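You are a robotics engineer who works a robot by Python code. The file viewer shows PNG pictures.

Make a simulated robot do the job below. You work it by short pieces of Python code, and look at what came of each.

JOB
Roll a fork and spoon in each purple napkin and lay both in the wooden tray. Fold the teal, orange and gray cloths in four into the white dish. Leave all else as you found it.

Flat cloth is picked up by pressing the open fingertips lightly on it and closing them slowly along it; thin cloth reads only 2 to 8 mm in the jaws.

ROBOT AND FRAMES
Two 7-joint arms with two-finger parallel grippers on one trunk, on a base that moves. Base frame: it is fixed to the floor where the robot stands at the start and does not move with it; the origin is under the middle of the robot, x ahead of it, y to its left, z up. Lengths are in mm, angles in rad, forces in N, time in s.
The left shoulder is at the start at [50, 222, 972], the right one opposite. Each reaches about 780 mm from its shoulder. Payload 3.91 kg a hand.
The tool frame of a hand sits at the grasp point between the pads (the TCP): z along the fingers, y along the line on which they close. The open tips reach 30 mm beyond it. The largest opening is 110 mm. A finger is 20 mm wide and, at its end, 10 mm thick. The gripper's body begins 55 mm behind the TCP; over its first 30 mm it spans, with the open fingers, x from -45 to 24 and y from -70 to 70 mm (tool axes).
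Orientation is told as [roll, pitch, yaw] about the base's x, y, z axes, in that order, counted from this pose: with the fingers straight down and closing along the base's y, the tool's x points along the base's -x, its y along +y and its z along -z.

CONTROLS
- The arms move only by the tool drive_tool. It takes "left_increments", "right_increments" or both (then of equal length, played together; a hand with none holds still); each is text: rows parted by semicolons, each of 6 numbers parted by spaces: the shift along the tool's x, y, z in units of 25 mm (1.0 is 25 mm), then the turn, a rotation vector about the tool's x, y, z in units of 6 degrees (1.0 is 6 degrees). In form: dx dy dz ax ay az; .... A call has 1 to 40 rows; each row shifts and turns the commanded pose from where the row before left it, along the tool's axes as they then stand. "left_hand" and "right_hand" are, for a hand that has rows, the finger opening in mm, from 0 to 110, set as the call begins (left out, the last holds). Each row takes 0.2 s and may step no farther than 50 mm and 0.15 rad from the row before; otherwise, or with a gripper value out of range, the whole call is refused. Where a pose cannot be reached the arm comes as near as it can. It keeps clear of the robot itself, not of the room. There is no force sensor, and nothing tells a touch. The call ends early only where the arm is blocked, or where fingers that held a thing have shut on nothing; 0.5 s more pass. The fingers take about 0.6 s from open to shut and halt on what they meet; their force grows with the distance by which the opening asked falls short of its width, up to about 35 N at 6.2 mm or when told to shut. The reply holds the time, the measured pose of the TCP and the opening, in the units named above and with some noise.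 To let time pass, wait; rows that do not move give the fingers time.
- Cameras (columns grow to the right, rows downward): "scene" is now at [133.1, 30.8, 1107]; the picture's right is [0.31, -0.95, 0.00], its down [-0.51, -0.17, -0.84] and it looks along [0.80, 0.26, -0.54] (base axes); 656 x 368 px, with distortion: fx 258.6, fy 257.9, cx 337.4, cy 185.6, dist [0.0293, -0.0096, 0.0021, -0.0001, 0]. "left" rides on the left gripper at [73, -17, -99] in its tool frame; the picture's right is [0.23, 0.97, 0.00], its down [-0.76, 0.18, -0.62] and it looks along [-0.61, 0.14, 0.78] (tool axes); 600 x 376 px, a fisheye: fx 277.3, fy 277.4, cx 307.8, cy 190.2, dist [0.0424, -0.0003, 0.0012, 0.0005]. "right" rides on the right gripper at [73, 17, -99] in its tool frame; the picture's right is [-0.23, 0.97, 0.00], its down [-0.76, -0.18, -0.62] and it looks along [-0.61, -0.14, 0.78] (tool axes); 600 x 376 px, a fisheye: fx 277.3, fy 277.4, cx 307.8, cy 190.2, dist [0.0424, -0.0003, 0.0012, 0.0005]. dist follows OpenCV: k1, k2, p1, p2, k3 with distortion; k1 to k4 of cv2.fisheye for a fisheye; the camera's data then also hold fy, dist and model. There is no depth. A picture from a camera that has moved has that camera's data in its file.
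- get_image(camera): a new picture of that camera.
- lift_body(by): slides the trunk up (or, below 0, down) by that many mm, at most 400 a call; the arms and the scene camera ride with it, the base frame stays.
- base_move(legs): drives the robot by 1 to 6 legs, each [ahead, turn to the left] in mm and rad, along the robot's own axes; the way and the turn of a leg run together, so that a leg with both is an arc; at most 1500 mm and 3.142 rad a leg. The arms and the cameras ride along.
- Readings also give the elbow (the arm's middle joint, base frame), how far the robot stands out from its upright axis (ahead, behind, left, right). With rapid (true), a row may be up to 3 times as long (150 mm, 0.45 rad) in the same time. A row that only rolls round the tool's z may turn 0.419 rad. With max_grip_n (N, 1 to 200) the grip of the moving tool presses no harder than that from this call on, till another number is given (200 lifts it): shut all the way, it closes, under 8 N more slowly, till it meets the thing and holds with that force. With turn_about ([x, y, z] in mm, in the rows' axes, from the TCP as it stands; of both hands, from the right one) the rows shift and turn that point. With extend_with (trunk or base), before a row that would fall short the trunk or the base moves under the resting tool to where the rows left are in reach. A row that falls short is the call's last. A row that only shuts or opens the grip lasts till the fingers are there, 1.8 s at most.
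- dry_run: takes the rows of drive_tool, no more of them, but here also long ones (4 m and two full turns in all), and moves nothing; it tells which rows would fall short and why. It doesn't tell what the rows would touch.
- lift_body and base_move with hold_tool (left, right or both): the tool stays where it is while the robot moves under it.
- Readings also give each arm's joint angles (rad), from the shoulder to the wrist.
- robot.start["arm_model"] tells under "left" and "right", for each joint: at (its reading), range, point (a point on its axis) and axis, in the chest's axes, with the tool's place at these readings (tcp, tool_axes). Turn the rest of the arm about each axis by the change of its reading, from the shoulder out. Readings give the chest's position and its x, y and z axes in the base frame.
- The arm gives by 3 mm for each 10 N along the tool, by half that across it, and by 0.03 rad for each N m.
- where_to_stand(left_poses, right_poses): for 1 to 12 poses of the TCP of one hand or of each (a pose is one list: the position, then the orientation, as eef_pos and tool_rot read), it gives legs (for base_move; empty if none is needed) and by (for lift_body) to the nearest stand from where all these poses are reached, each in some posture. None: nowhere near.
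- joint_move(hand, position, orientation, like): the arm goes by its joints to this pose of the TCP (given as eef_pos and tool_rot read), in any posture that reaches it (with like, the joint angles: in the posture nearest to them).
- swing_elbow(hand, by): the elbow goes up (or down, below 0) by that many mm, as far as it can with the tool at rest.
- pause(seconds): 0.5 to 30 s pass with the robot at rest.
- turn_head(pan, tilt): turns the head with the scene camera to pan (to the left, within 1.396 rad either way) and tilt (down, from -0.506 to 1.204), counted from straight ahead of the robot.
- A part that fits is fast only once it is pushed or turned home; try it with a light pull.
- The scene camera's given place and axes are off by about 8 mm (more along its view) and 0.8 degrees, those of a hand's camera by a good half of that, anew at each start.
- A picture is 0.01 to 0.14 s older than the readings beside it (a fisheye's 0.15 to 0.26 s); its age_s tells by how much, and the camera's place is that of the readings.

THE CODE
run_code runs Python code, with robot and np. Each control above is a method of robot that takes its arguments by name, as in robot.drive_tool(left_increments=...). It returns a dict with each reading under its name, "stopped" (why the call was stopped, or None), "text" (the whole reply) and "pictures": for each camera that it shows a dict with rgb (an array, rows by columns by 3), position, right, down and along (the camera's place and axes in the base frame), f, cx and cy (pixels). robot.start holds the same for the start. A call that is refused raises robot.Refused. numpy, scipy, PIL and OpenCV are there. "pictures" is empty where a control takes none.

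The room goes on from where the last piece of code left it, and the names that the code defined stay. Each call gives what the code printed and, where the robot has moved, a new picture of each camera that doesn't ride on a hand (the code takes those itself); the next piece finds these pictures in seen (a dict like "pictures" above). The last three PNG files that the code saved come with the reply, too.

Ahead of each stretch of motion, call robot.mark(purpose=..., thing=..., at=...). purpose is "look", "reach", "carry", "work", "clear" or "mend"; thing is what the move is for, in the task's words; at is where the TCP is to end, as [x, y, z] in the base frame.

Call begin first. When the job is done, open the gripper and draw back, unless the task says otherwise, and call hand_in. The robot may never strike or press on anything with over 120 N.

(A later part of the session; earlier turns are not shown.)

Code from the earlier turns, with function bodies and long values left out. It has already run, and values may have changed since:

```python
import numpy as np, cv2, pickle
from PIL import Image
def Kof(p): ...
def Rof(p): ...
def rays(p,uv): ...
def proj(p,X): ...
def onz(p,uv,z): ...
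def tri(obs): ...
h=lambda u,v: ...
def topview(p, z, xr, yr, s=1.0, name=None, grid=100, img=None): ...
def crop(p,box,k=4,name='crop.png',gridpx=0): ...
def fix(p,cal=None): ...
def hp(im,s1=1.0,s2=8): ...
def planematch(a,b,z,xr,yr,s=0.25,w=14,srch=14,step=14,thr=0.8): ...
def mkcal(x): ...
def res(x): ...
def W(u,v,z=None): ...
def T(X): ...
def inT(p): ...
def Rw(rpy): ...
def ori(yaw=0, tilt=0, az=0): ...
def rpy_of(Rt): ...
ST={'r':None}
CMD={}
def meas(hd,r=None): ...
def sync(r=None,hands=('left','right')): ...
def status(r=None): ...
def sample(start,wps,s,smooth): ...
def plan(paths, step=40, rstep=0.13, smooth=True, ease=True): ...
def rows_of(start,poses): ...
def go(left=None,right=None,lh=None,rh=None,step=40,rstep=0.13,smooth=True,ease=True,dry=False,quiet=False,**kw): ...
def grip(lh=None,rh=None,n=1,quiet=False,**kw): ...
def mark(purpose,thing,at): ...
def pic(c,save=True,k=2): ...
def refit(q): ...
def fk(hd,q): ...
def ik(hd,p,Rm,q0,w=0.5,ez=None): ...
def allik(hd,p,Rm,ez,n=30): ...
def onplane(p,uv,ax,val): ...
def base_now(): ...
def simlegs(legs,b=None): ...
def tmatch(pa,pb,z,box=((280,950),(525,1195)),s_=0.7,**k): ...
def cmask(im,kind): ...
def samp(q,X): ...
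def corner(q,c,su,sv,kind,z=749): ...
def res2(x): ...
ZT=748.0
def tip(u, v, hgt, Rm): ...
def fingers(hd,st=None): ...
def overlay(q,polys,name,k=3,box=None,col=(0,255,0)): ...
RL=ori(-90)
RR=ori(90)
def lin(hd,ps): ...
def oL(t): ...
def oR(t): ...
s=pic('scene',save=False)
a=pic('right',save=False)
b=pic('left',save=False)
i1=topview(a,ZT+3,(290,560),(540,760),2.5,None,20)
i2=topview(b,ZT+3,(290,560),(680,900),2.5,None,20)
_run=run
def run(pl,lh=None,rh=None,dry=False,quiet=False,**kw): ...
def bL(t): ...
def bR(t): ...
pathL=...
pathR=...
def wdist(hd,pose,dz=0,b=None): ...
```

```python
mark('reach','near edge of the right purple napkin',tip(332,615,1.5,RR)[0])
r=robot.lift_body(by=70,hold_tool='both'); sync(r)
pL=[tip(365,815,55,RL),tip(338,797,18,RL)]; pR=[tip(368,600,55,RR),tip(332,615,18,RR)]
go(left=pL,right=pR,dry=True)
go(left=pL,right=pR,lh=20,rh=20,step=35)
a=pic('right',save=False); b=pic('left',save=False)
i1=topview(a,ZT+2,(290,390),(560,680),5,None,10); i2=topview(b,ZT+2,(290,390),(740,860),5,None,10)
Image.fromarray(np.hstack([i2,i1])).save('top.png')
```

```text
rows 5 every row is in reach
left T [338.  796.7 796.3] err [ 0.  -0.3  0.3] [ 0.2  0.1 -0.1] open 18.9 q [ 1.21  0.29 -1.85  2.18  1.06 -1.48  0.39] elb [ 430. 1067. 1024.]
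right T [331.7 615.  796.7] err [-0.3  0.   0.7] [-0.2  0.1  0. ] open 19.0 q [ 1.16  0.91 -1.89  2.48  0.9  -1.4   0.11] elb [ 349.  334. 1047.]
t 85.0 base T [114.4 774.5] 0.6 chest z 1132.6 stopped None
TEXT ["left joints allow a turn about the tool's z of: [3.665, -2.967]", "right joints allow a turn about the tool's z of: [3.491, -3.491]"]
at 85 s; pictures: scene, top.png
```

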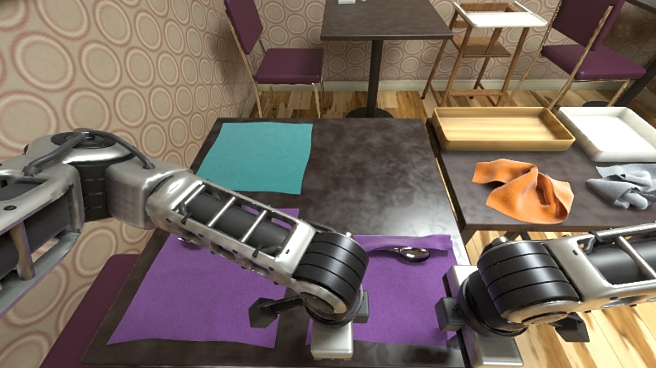

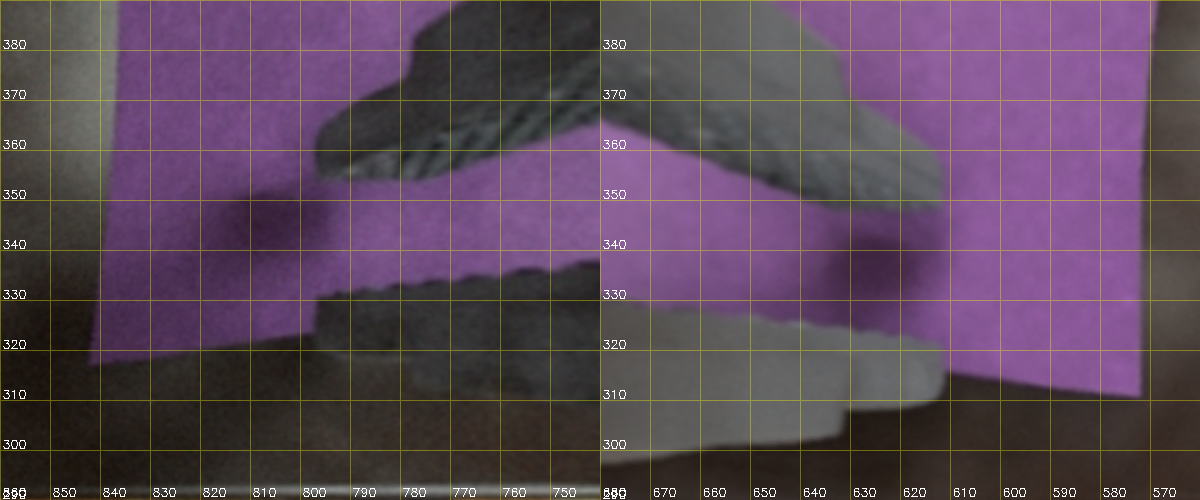

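```python
def run(pl,lh=None,rh=None,dry=False,quiet=False,**kw):
    r=_run(pl,lh,rh,dry,quiet,**kw)
    if not dry:
        extra=[l for l in r['text'].split('\n') if l and not any(l.startswith(k) for k in('t:','left_','right_','trunk travel','robot x','stands out','chest','head pan','left joints allow','right joints allow'))]
        if extra: print('TEXT',extra)
        if quiet:
            for hd in pl:
                e=meas(hd)[0]-CMD[hd][0]
                if np.linalg.norm(e)>1.2: print(hd,'err',e.round(1))
    return r
def pair(k=3,box=(200,60,420,230),name='pair.png'):
    global a,b
    a=pic('right',save=False); b=pic('left',save=False)
    x0,y0,x1,y1=box
    ims=[cv2.resize(q['rgb'][y0:y1,x0:x1],None,fx=k,fy=k,interpolation=cv2.INTER_CUBIC) for q in(b,a)]
    Image.fromarray(np.hstack(ims)).save(name)
go(left=[tip(337,797,7,RL),tip(337,797,1.2,RL)],right=[tip(330,615,7,RR),tip(330,615,1.5,RR)],step=[12,6],quiet=True)
mark('work','pinch the near edge of the right napkin',tip(336,615,1.5,RR)[0])
run({'left':[tip(337+1.5*i,797,1.2,RL) for i in range(5)],'right':[tip(330+1.5*i,615,1.5,RR) for i in range(5)]},lh=0,rh=0,max_grip_n=7)
pair()
```

```text
left err [-0.4 -0.3  1.8]
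right err [0.1 0.1 1.7]
left T [341.3 796.  781. ] err [-1.7 -1.   1.8] [-0.1  0.3 -0.3] open 1.8 q [ 1.18  0.29 -1.87  2.14  1.03 -1.44  0.35] elb [ 427. 1069. 1017.]
right T [334.9 615.6 781.3] err [-1.1  0.6  1.8] [0.1 0.1 0.2] open 1.6 q [ 1.13  0.9  -1.9   2.43  0.86 -1.37  0.09] elb [ 348.  335. 1041.]
t 88.2 base T [114.4 774.5] 0.6 chest z 1132.6 stopped None
at 88 s; pictures: scene, pair.png
```

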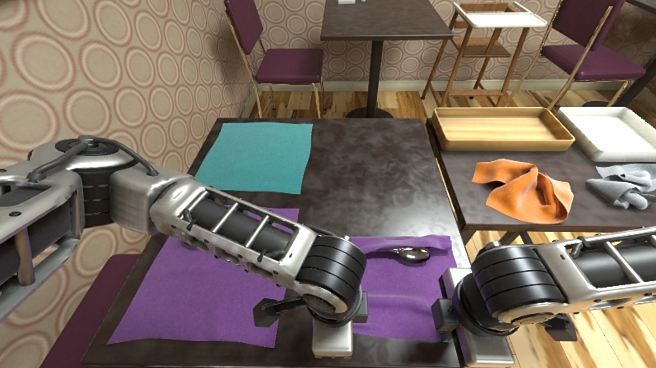

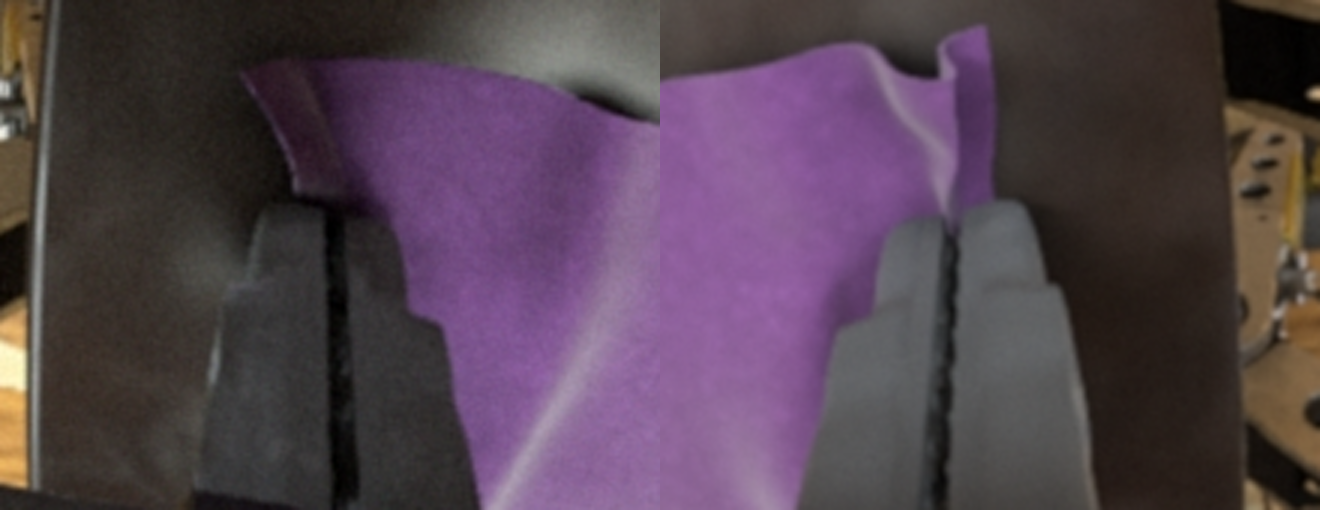

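```python
mark('work','wrap the right napkin over the cutlery',tip(555,615,12,bR(25))[0])
pL=[tip(349,797,28,RL),tip(385,797,78,bL(4)),tip(455,797,105,bL(12))]
pR=[tip(343,615,28,RR),tip(381,615,80,bR(4)),tip(455,615,108,bR(12))]
go(left=pL,right=pR,step=20,max_grip_n=15)
pair(1,(0,0,600,376)); s=pic('scene',save=False); crop(s,(280,130,520,368),4,'c1.png')
```

```text
left T [460.7 796.7 882.8] err [-0.5 -0.3  0.5] [-0.1 -0.  -0.1] open 1.6 q [ 1.38  0.33 -1.57  1.78  1.59 -1.58 -0.13] elb [ 443. 1080. 1079.]
right T [461.4 615.  885.8] err [0.2 0.  0.5] [0.3 0.2 0.1] open 1.6 q [ 1.44  0.82 -1.63  2.02  1.62 -1.54 -0.37] elb [ 384.  352. 1103.]
t 90.7 base T [114.4 774.5] 0.6 chest z 1132.4 stopped None
at 91 s; pictures: scene, pair.png, c1.png
```

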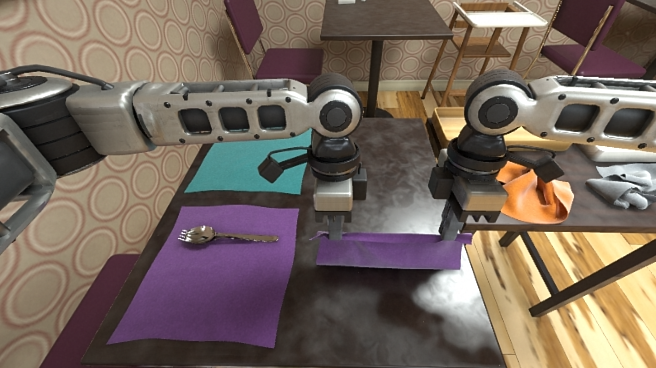

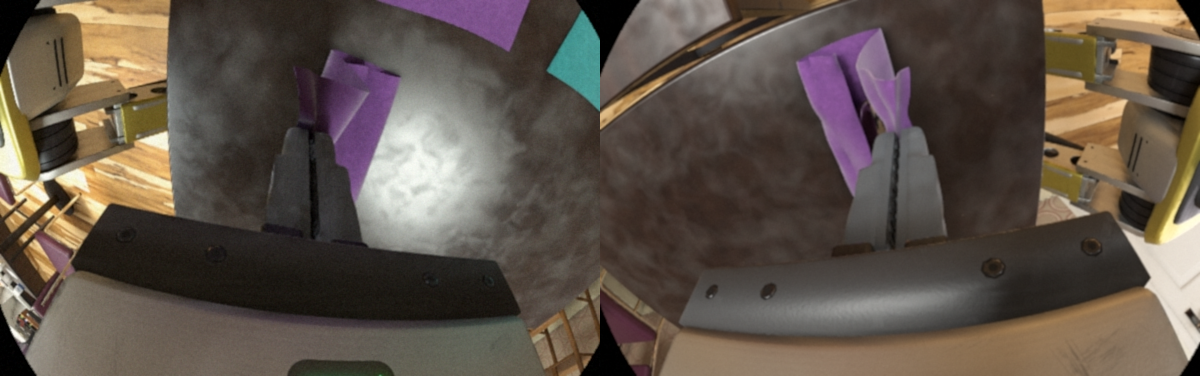

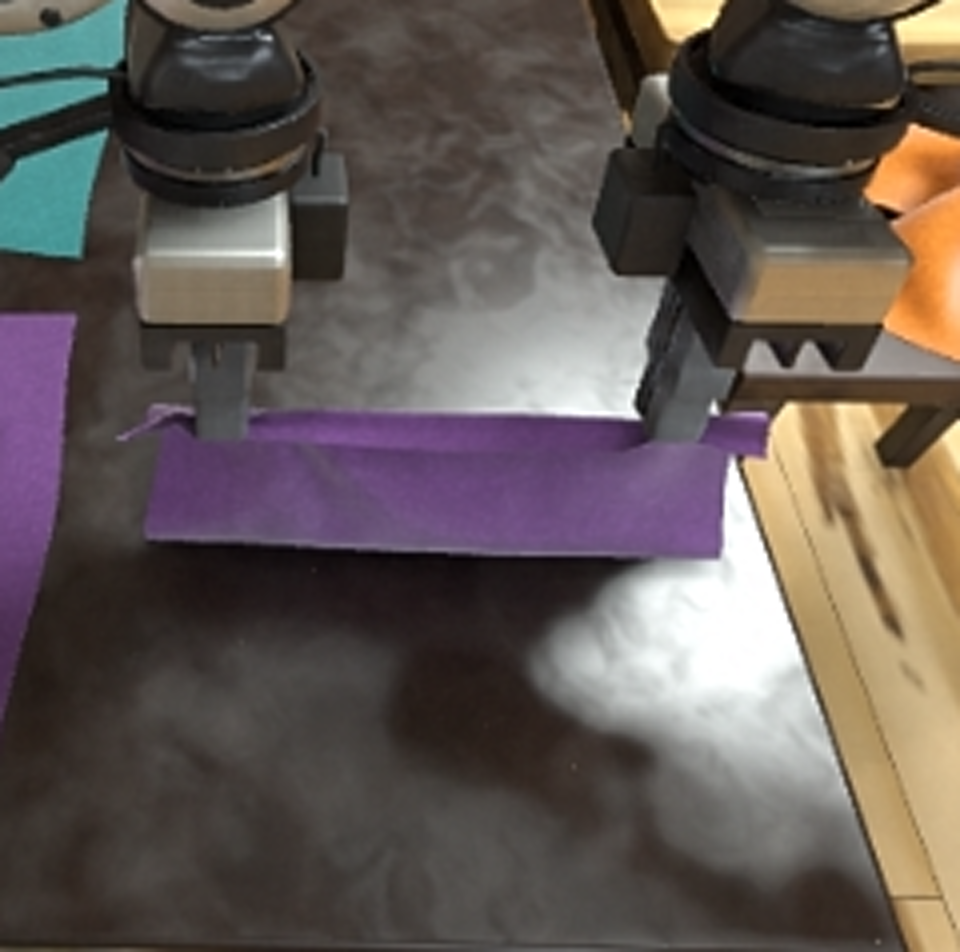

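```python
pL=[tip(503,797,84,bL(19)),tip(540,797,45,bL(25)),tip(560,797,16,bL(28))]
pR=[tip(500,615,86,bR(19)),tip(536,615,48,bR(25)),tip(554,615,18,bR(28))]
go(left=pL,right=pR,dry=True)
go(left=pL,right=pR,step=18)
pair(2,(130,0,460,250)); s=pic('scene',save=False); crop(s,(280,130,520,368),4,'c1.png')
```

```text
rows 5 every row is in reach
left T [573.7 796.9 790.4] err [-0.4 -0.1 -0.1] [0.2 0.2 0. ] open 1.6 q [ 1.24 -0.07 -1.58  0.63  1.67 -1.69 -0.88] elb [ 441.  962. 1036.]
right T [568.3 615.  791.8] err [ 0.2 -0.  -0.7] [ 0.2  0.3 -0.2] open 1.6 q [ 1.27  0.42 -1.66  1.06  1.74 -1.64 -0.92] elb [ 435.  455. 1050.]
t 93.4 base T [114.4 774.5] 0.6 chest z 1133.8 stopped None
at 94 s; pictures: scene, pair.png, c1.png
```

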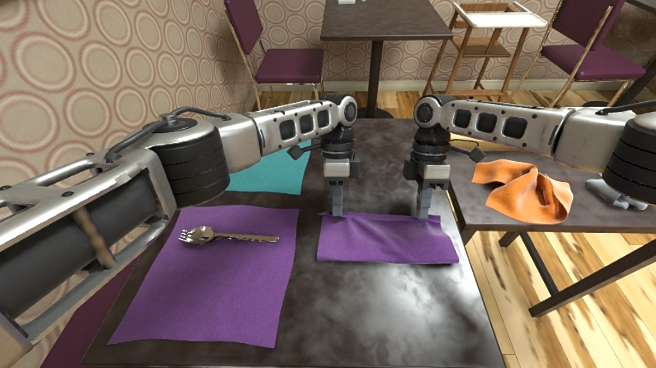

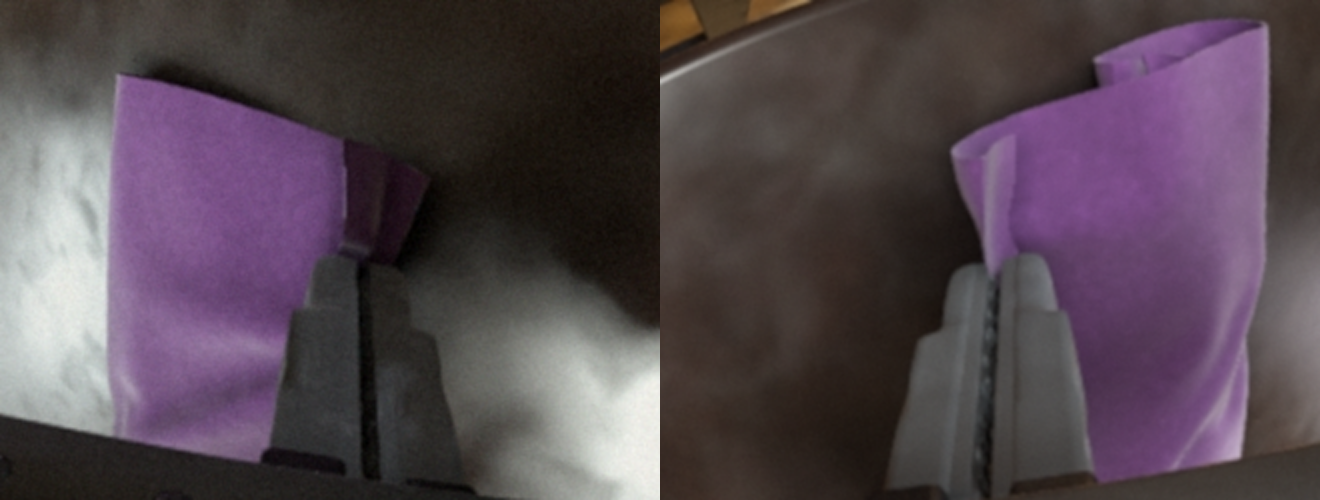

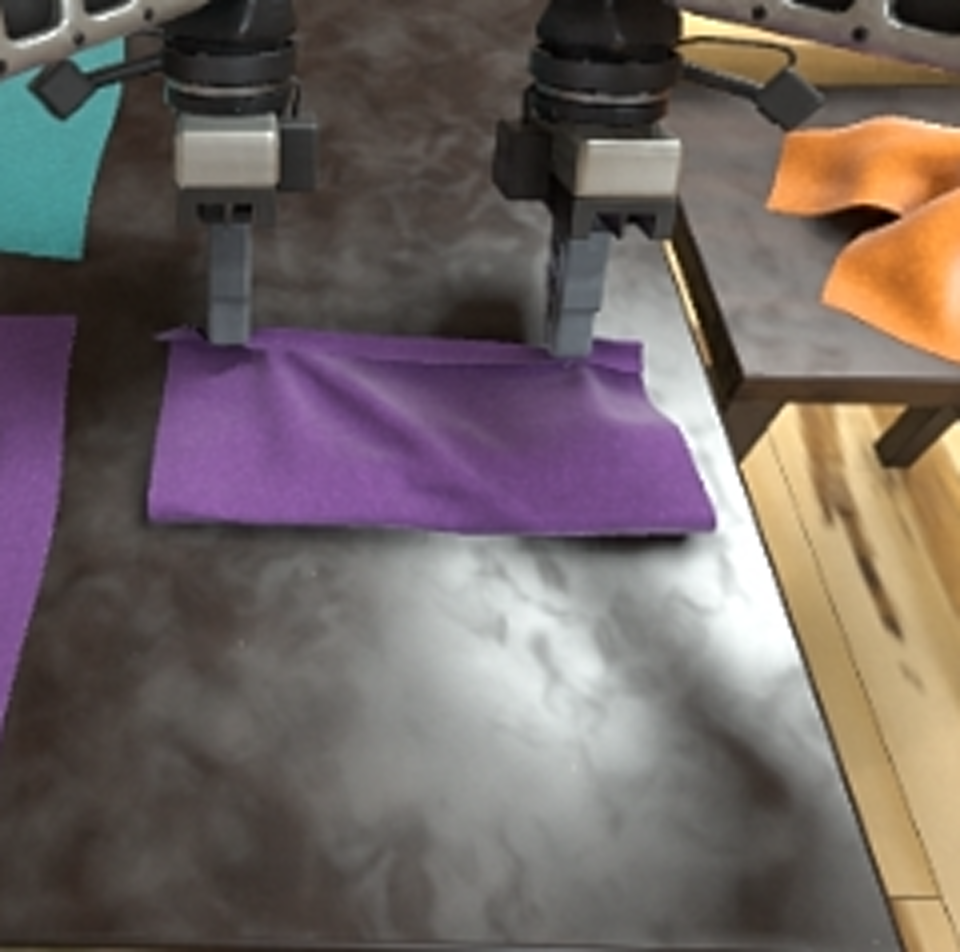

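```python
i1=topview(a,ZT+10,(420,620),(540,700),3,None,20); i2=topview(b,ZT+10,(420,620),(700,860),3,None,20)
pL=[tip(577,797,11,bL(23))]; pR=[tip(573,615,12,bR(23))]
go(left=pL,right=pR,step=6)
pair(2,(130,0,460,250)); s=pic('scene',save=False); crop(s,(280,130,520,368),4,'c1.png')
i3=topview(a,ZT+10,(420,620),(540,700),3,None,20); i4=topview(b,ZT+10,(420,620),(700,860),3,None,20)
Image.fromarray(np.hstack([i2,i1,i4,i3])).save('top.png')
```

```text
left T [588.  796.4 786.3] err [-0.7 -0.6 -0.3] [ 0.  -0.   0.1] open 1.6 q [ 1.24 -0.05 -1.58  0.66  1.62 -1.62 -0.87] elb [ 442.  967. 1038.]
right T [585.2 615.2 787.1] err [ 0.5  0.2 -0.5] [0.1 0.3 0. ] open 1.6 q [ 1.28  0.41 -1.66  1.05  1.69 -1.58 -0.92] elb [ 435.  457. 1051.]
t 98.0 base T [114.4 774.5] 0.6 chest z 1133.8 stopped None
at 98 s; pictures: scene, pair.png, c1.png, top.png
```

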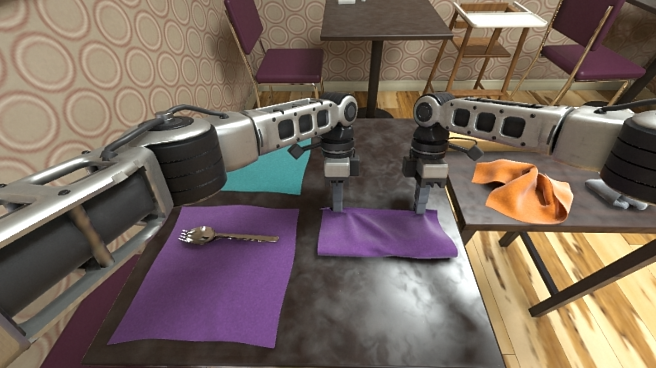

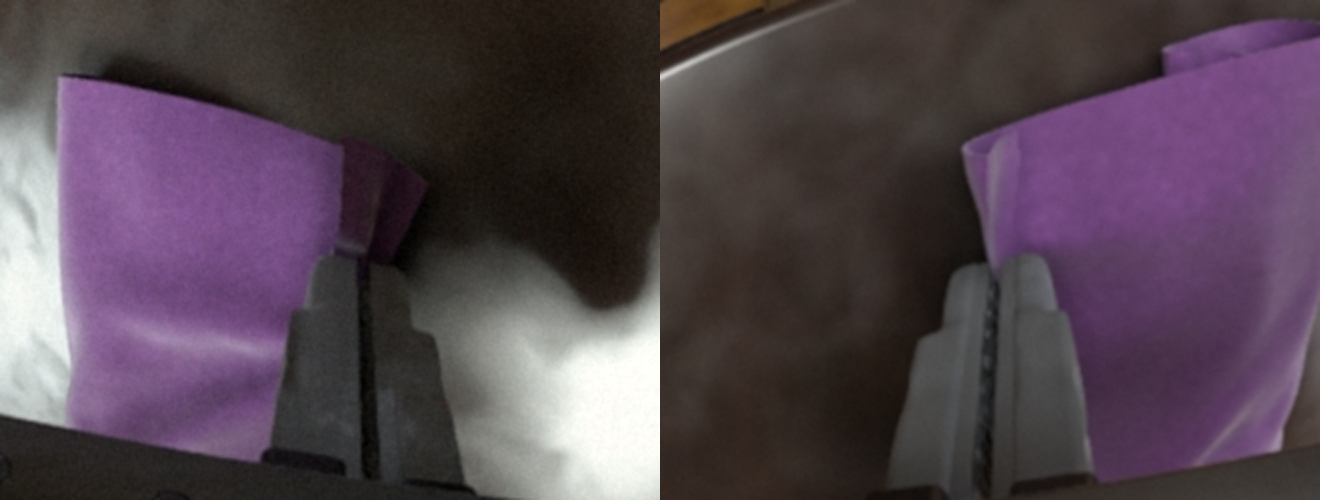

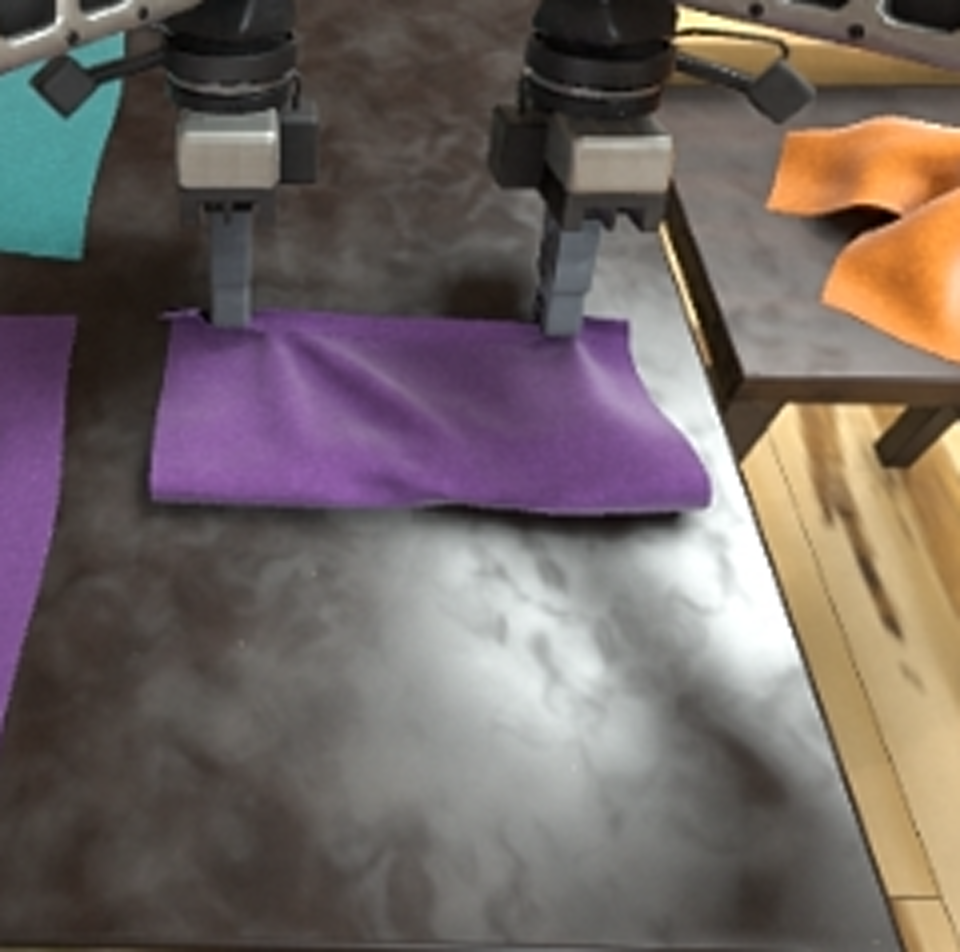

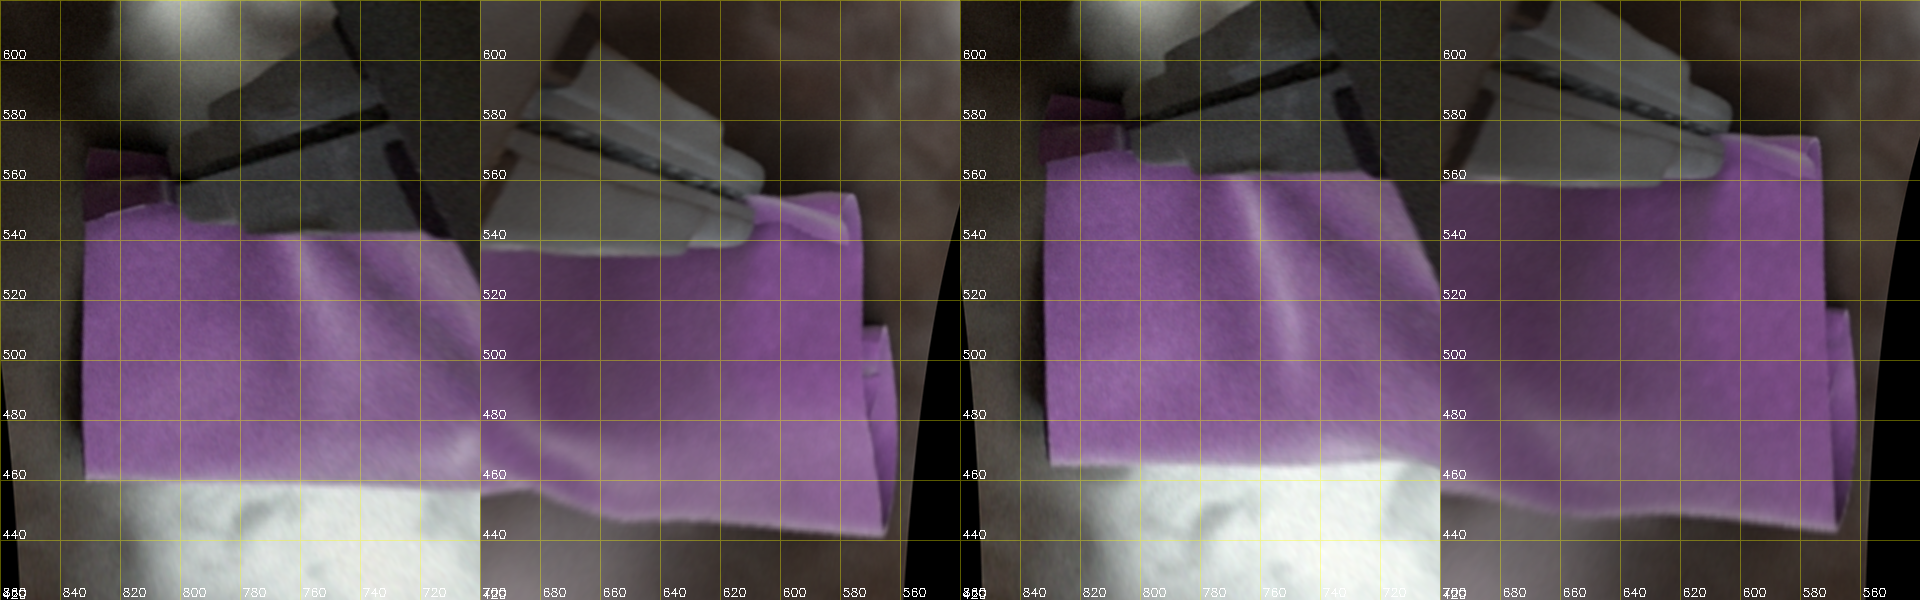

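```python
mark('clear','end of the right napkin',tip(610,615,40,RR)[0])
pL=[tip(577,797,9,bL(10)),tip(579,797,6,RL),tip(600,797,5.5,RL),tip(622,797,6,RL),tip(625,797,40,RL)]
pR=[tip(573,615,9,bR(10)),tip(575,615,6.5,RR),tip(597,615,6,RR),tip(619,615,6.5,RR),tip(622,615,40,RR)]
go(left=pL,right=pR,lh=16,rh=16,step=[6,6,10,10,25],smooth=False)
pair(2,(130,0,460,250)); s=pic('scene',save=False); crop(s,(280,130,520,368),4,'c1.png')
```

```text
left T [624.  797.4 817.6] err [-1.   0.4 -0.4] [0.2 0.1 0.3] open 15.7 q [ 1.35  0.13 -1.66  1.1   1.43 -1.38 -0.58] elb [ 451. 1020. 1067.]
right T [621.9 614.  817.8] err [-0.1 -1.  -0.2] [0.2 0.2 0. ] open 15.7 q [ 1.39  0.56 -1.7   1.38  1.46 -1.32 -0.71] elb [ 425.  415. 1082.]
t 100.4 base T [114.4 774.5] 0.6 chest z 1132.9 stopped None
at 100 s; pictures: scene, pair.png, c1.png
```

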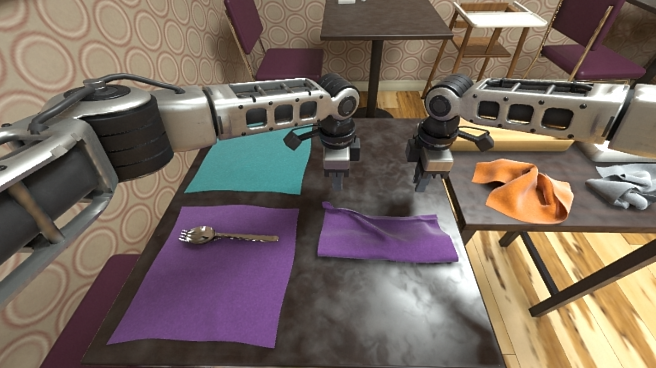

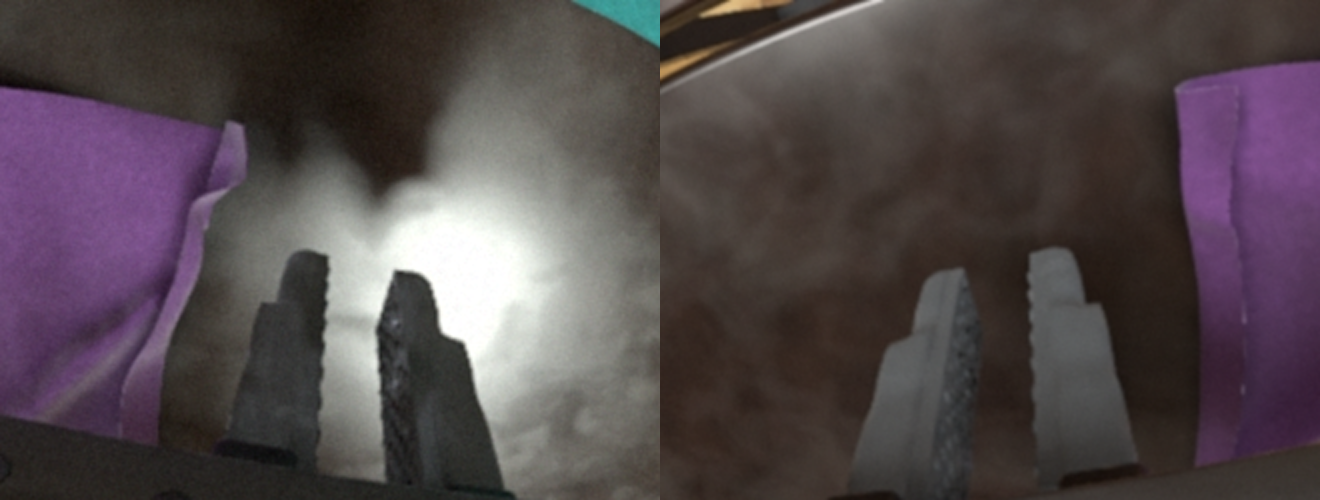

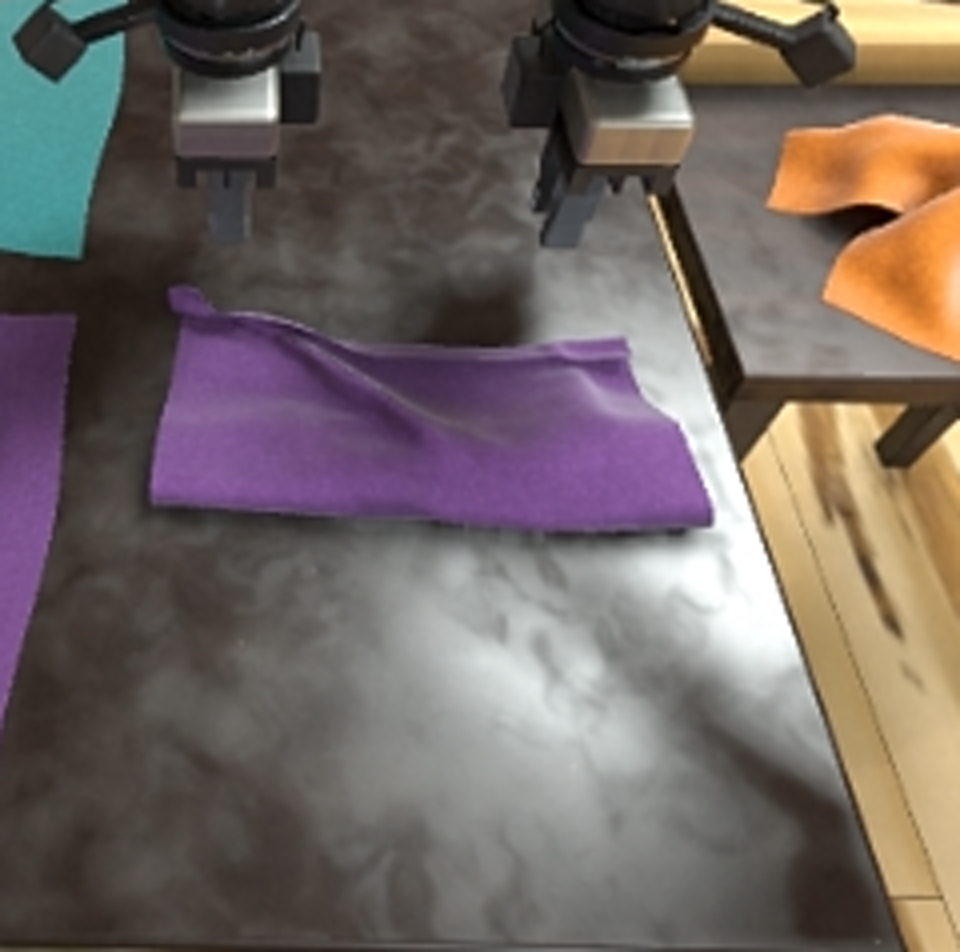

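```python
mark('reach','far edge of the left purple napkin',tip(572,1122,1.5,RL)[0])
r=robot.base_move(legs=[[0,float(np.radians(15)-base_now()[2])]]); sync(r)
r=robot.lift_body(by=-55,hold_tool='both'); sync(r); status()
s=pic('scene',save=False)
topview(s,ZT+2,(290,640),(540,1200),2,'top.png',20)
pL=[tip(590,1030,65,RL),tip(574,1122,20,RL)]; pR=[tip(610,850,65,RR),tip(571,932,20,RR)]
go(left=pL,right=pR,dry=True)
print([wdist('left',tip(575,1122,12,bL(20))),wdist('right',tip(575,932,12,bR(20))),wdist('left',tip(333,1122,20,RL)),wdist('left',tip(480,1122,30,oL(30)))])
```

```text
left T [603.  923.8 817.9] err [0. 0. 0.] [0. 0. 0.] open 15.7 q [ 1.44  0.15 -1.61  1.17  1.47 -1.47 -0.56] elb [ 381. 1105. 1040.]
right T [646.5 746.2 818. ] err [0. 0. 0.] [0. 0. 0.] open 15.7 q [ 1.48  0.59 -1.66  1.44  1.51 -1.42 -0.7 ] elb [ 507.  498. 1053.]
t 103.3 base T [112.8 777.8] 15.2 chest z 1080.0 stopped None
rows 7 every row is in reach
[571, 570, 274, 312]
at 103 s; pictures: scene, top.png
```

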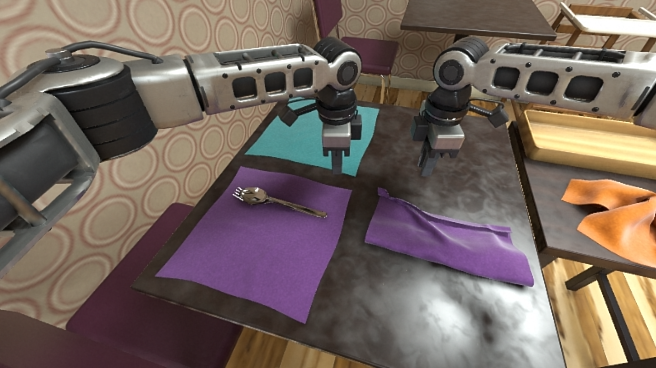

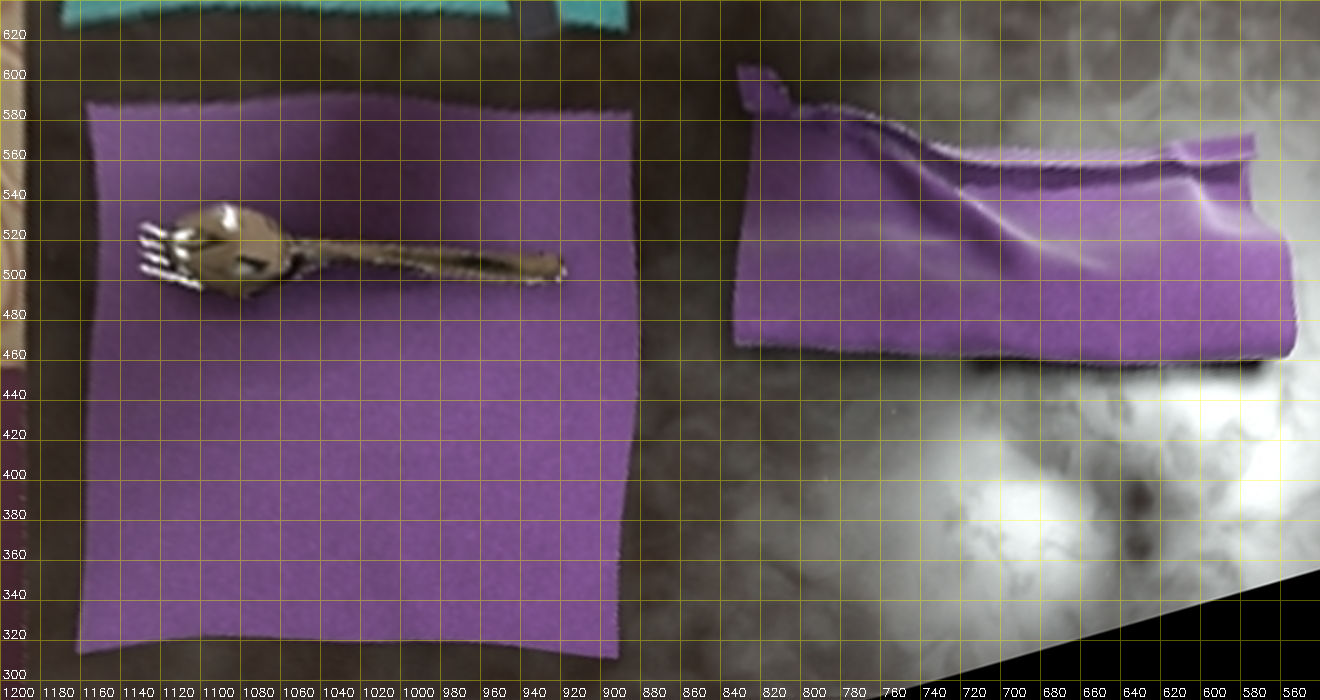

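```python
pL=[tip(590,1030,60,RL),tip(574,1130,18,RL)]; pR=[tip(610,850,60,RR),tip(570.5,928,18,RR)]
go(left=pL,right=pR,lh=20,rh=20,step=40)
def edgeview(ur,vL,vR,z=ZT+2,k=5,half=60):
    global a,b
    a=pic('right',save=False); b=pic('left',save=False)
    i1=topview(a,z,ur,(vR-half,vR+half),k,None,10); i2=topview(b,z,ur,(vL-half,vL+half),k,None,10)
    Image.fromarray(np.hstack([i2,i1])).save('top.png')
edgeview((520,620),1130,928)
```

```text
left T [ 573.5 1130.4  795.5] err [-0.5  0.4 -0.5] [-0.  -0.1 -0.1] open 19.5 q [ 1.4   0.62 -1.61  1.27  1.48 -1.4  -1.18] elb [ 304. 1221. 1035.]
right T [570.4 927.9 795.6] err [-0.1 -0.1 -0.4] [ 0.   0.2 -0.1] open 19.5 q [ 1.43  0.07 -1.68  1.19  1.48 -1.41 -0.16] elb [ 505.  652. 1033.]
t 105.3 base T [112.8 777.8] 15.2 chest z 1077.7 stopped None
at 105 s; pictures: scene, top.png
```

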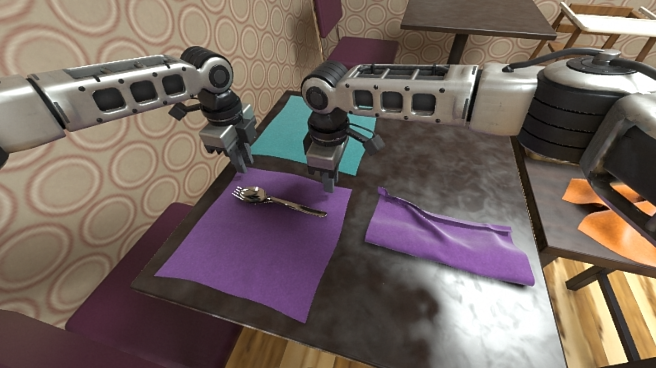

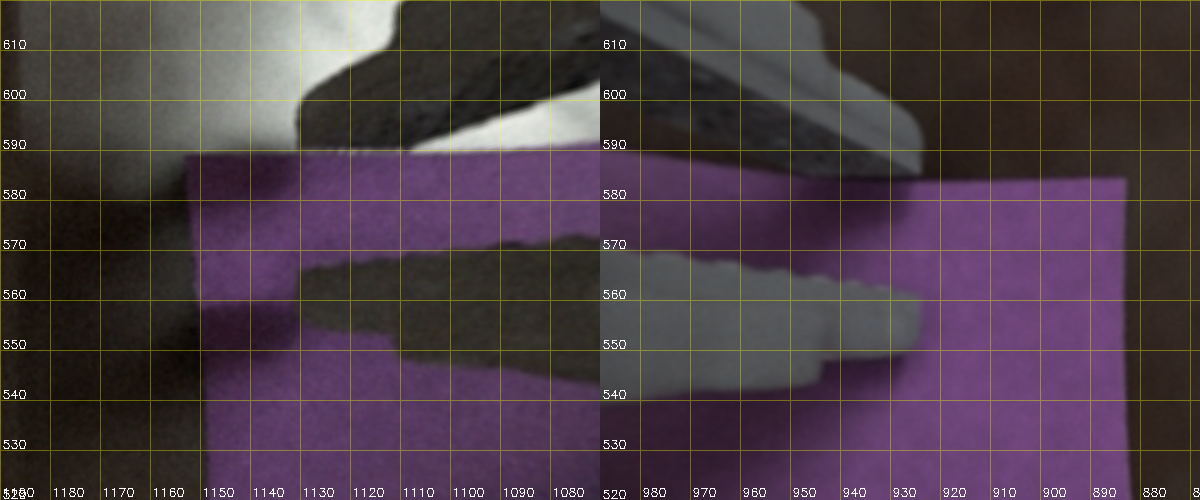

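```python
def pinch(L_=None,R_=None,shift=4,hl=1.2,hr=1.5):
    # L_/R_: (u,v,R,inward unit vector)
    d={k:(x,hh) for k,x,hh in(('left',L_,hl),('right',R_,hr)) if x}
    go(**{k:[tip(x[0],x[1],hh+6,x[2]),tip(x[0],x[1],hh,x[2])] for k,(x,hh) in d.items()},step=[14,6],quiet=True)
    run({k:[tip(x[0]+x[3][0]*shift*f,x[1]+x[3][1]*shift*f,hh,x[2]) for f in(0.1,.5,.9,1,1)] for k,(x,hh) in d.items()},lh=0,rh=0,max_grip_n=7)
mark('work','pinch the far edge of the left napkin',tip(571,1130,1.5,RL)[0])
pinch((575.3,1130,RL,(-1,0)),(570,928,RR,(-1,0)))
pair(name='pair0.png')
mark('work','roll the edge of the left napkin over the cutlery',tip(490,1130,32,oL(30))[0])
go(left=[tip(566,1130,22,oL(6)),tip(545,1130,44,oL(15)),tip(520,1130,47,oL(24))],
   right=[tip(561,928,22,oR(6)),tip(541,928,44,oR(15)),tip(515,928,47,oR(24))],step=14,max_grip_n=15)
pair(2,(130,0,460,250)); s=pic('scene',save=False); crop(s,(140,130,380,340),4,'c1.png')
```

```text
left err [-0.   0.4  1.4]
right err [-0.3 -0.2  1.7]
left T [ 572.2 1129.4  780.6] err [ 0.9 -0.6  1.4] [-0.  -0.5 -0.1] open 0.0 q [ 1.38  0.62 -1.61  1.27  1.46 -1.37 -1.18] elb [ 303. 1220. 1028.]
right T [565.8 928.3 781.2] err [-0.2  0.3  1.7] [ 0.3 -0.2 -0.2] open 1.8 q [ 1.4   0.07 -1.69  1.2   1.45 -1.39 -0.15] elb [ 504.  650. 1025.]
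t 108.3 base T [112.8 777.8] 15.2 chest z 1077.8 stopped None
left T [ 508.  1129.6  822. ] err [ 0.2 -0.4 -0.4] [-0.3 -0.1 -0. ] open 0.0 q [ 1.38  1.06 -1.6   1.96  1.13 -1.09 -0.83] elb [ 192. 1287. 1042.]
right T [503.  927.9 822.5] err [ 0.2 -0.1  0.1] [-0.1 -0.   0.1] open 1.4 q [ 1.57  0.04 -1.82  1.7   1.14 -1.49  0.42] elb [ 506.  660. 1067.]
t 110.5 base T [112.8 777.8] 15.2 chest z 1074.0 stopped None
at 111 s; pictures: scene, pair0.png, pair.png, c1.png
```

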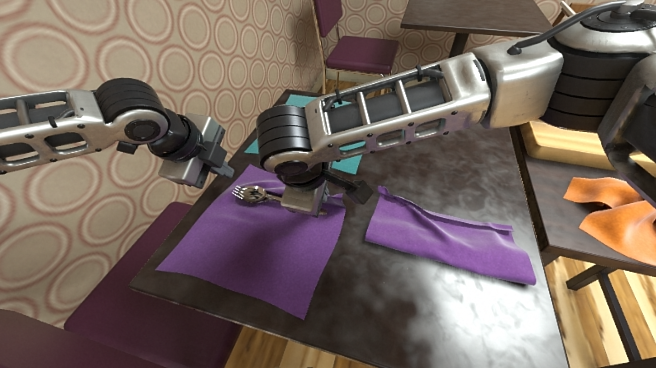

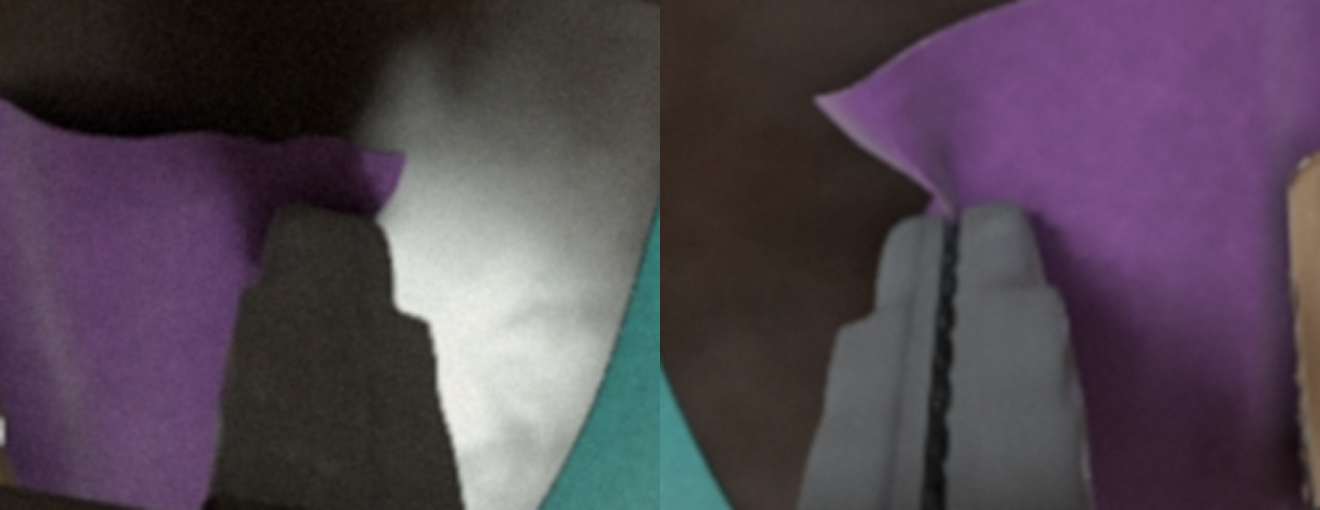

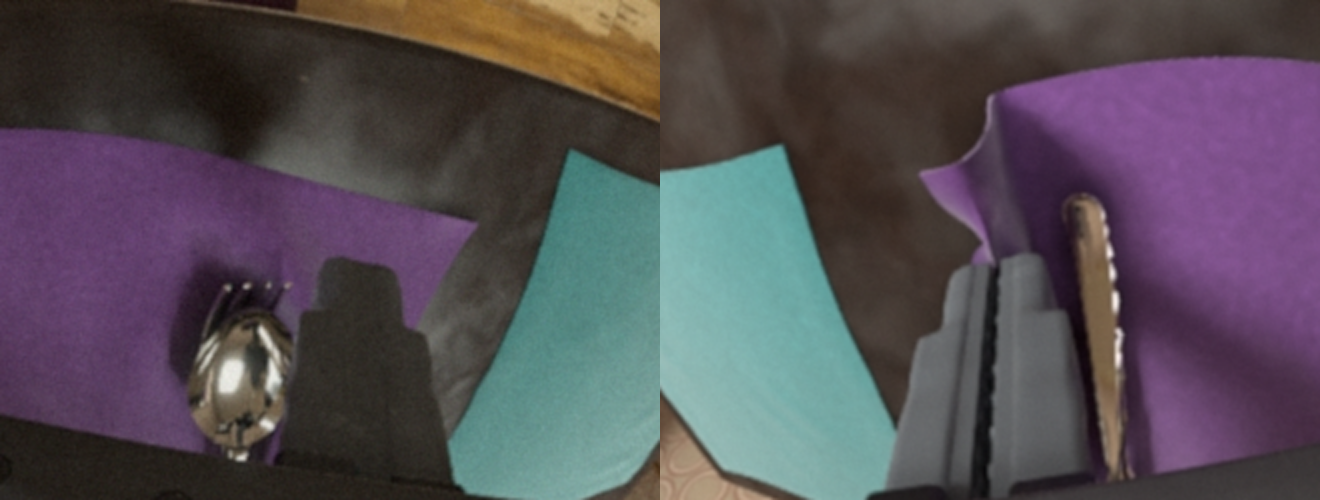

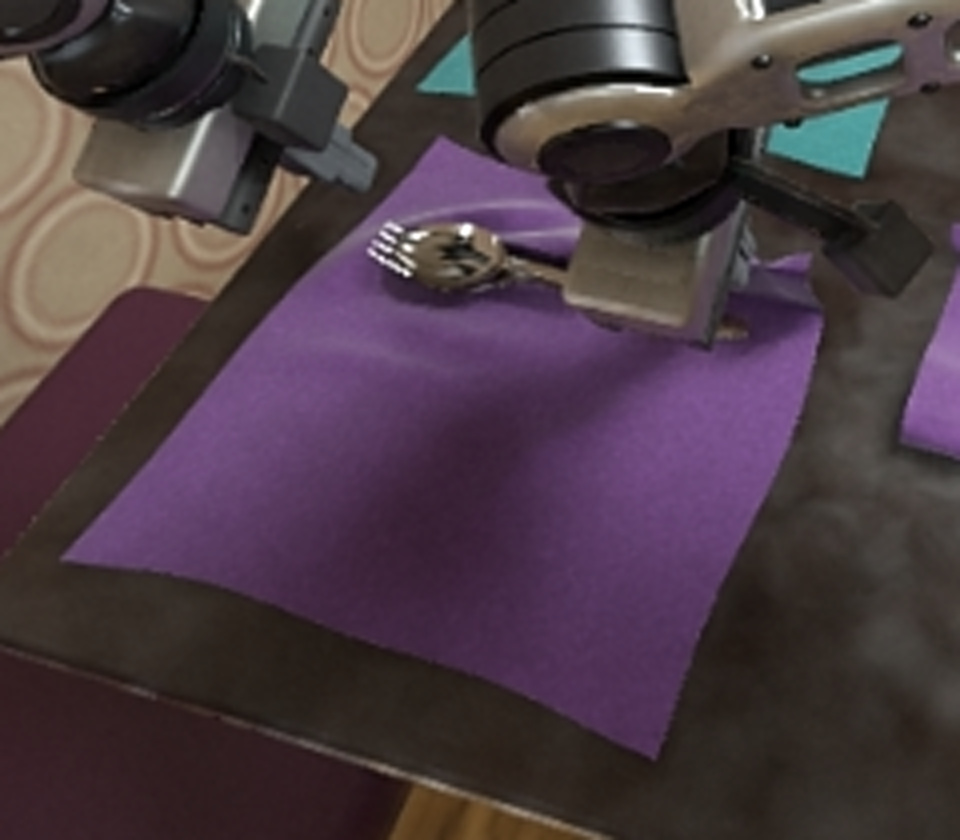

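```python
mark('mend','left corner of the left napkin',tip(566,1128,1.2,RL)[0])
go(left=[tip(545,1129,40,oL(12)),tip(566,1128,18,RL)],lh=28,step=25)
b=pic('left',save=False); topview(b,ZT+2,(490,620),(1060,1190),6,'top.png',10)
```

```text
left T [ 565.9 1128.   795.4] err [-0.1 -0.  -0.6] [-0.3  0.1 -0.1] open 28.0 q [ 1.41  0.65 -1.62  1.32  1.48 -1.4  -1.16] elb [ 299. 1225. 1037.]
right T [502.9 928.1 822.4] err [ 0.1  0.1 -0. ] [-0.1 -0.   0.2] open 1.4 q [ 1.56  0.04 -1.83  1.7   1.13 -1.48  0.43] elb [ 506.  660. 1069.]
t 111.9 base T [112.8 777.8] 15.2 chest z 1078.1 stopped None
at 112 s; pictures: scene, top.png
```

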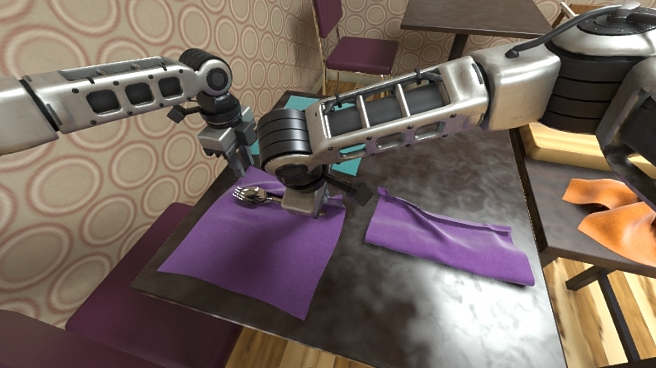

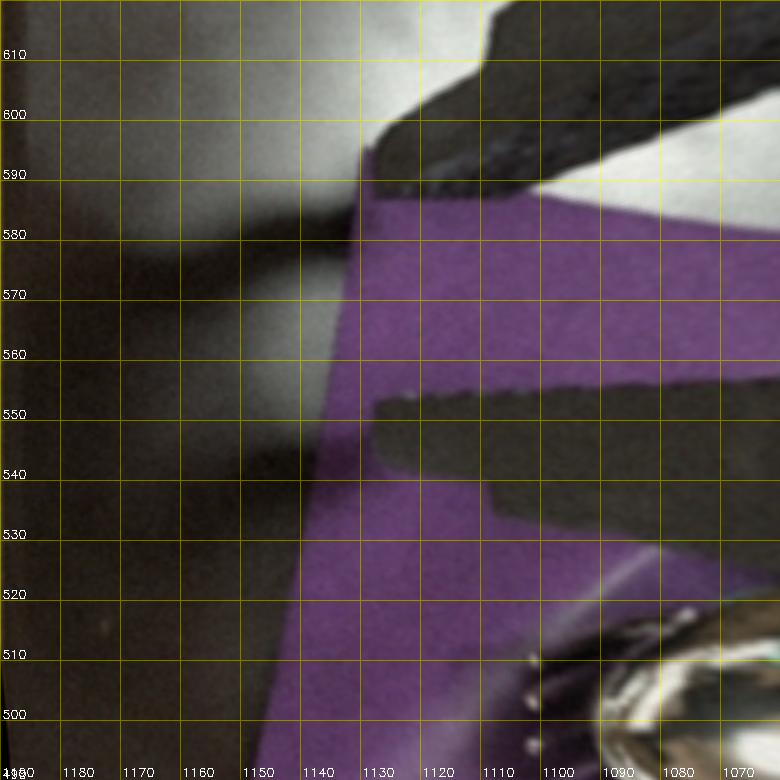

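```python
print(tri([(s,(249.6,163.9)),(b,proj(b,[596,1129.5,ZT+2])[0])]))
print(onz(s,[(249.6,163.9)],ZT+2))
pair(2,(130,0,460,376))
```

```text
(array([ 593.7, 1131.6,  752.5]), [1.6, 1.6])
[[ 593.9  1133.54  750.  ]]
at 112 s; pictures: pair.png
```

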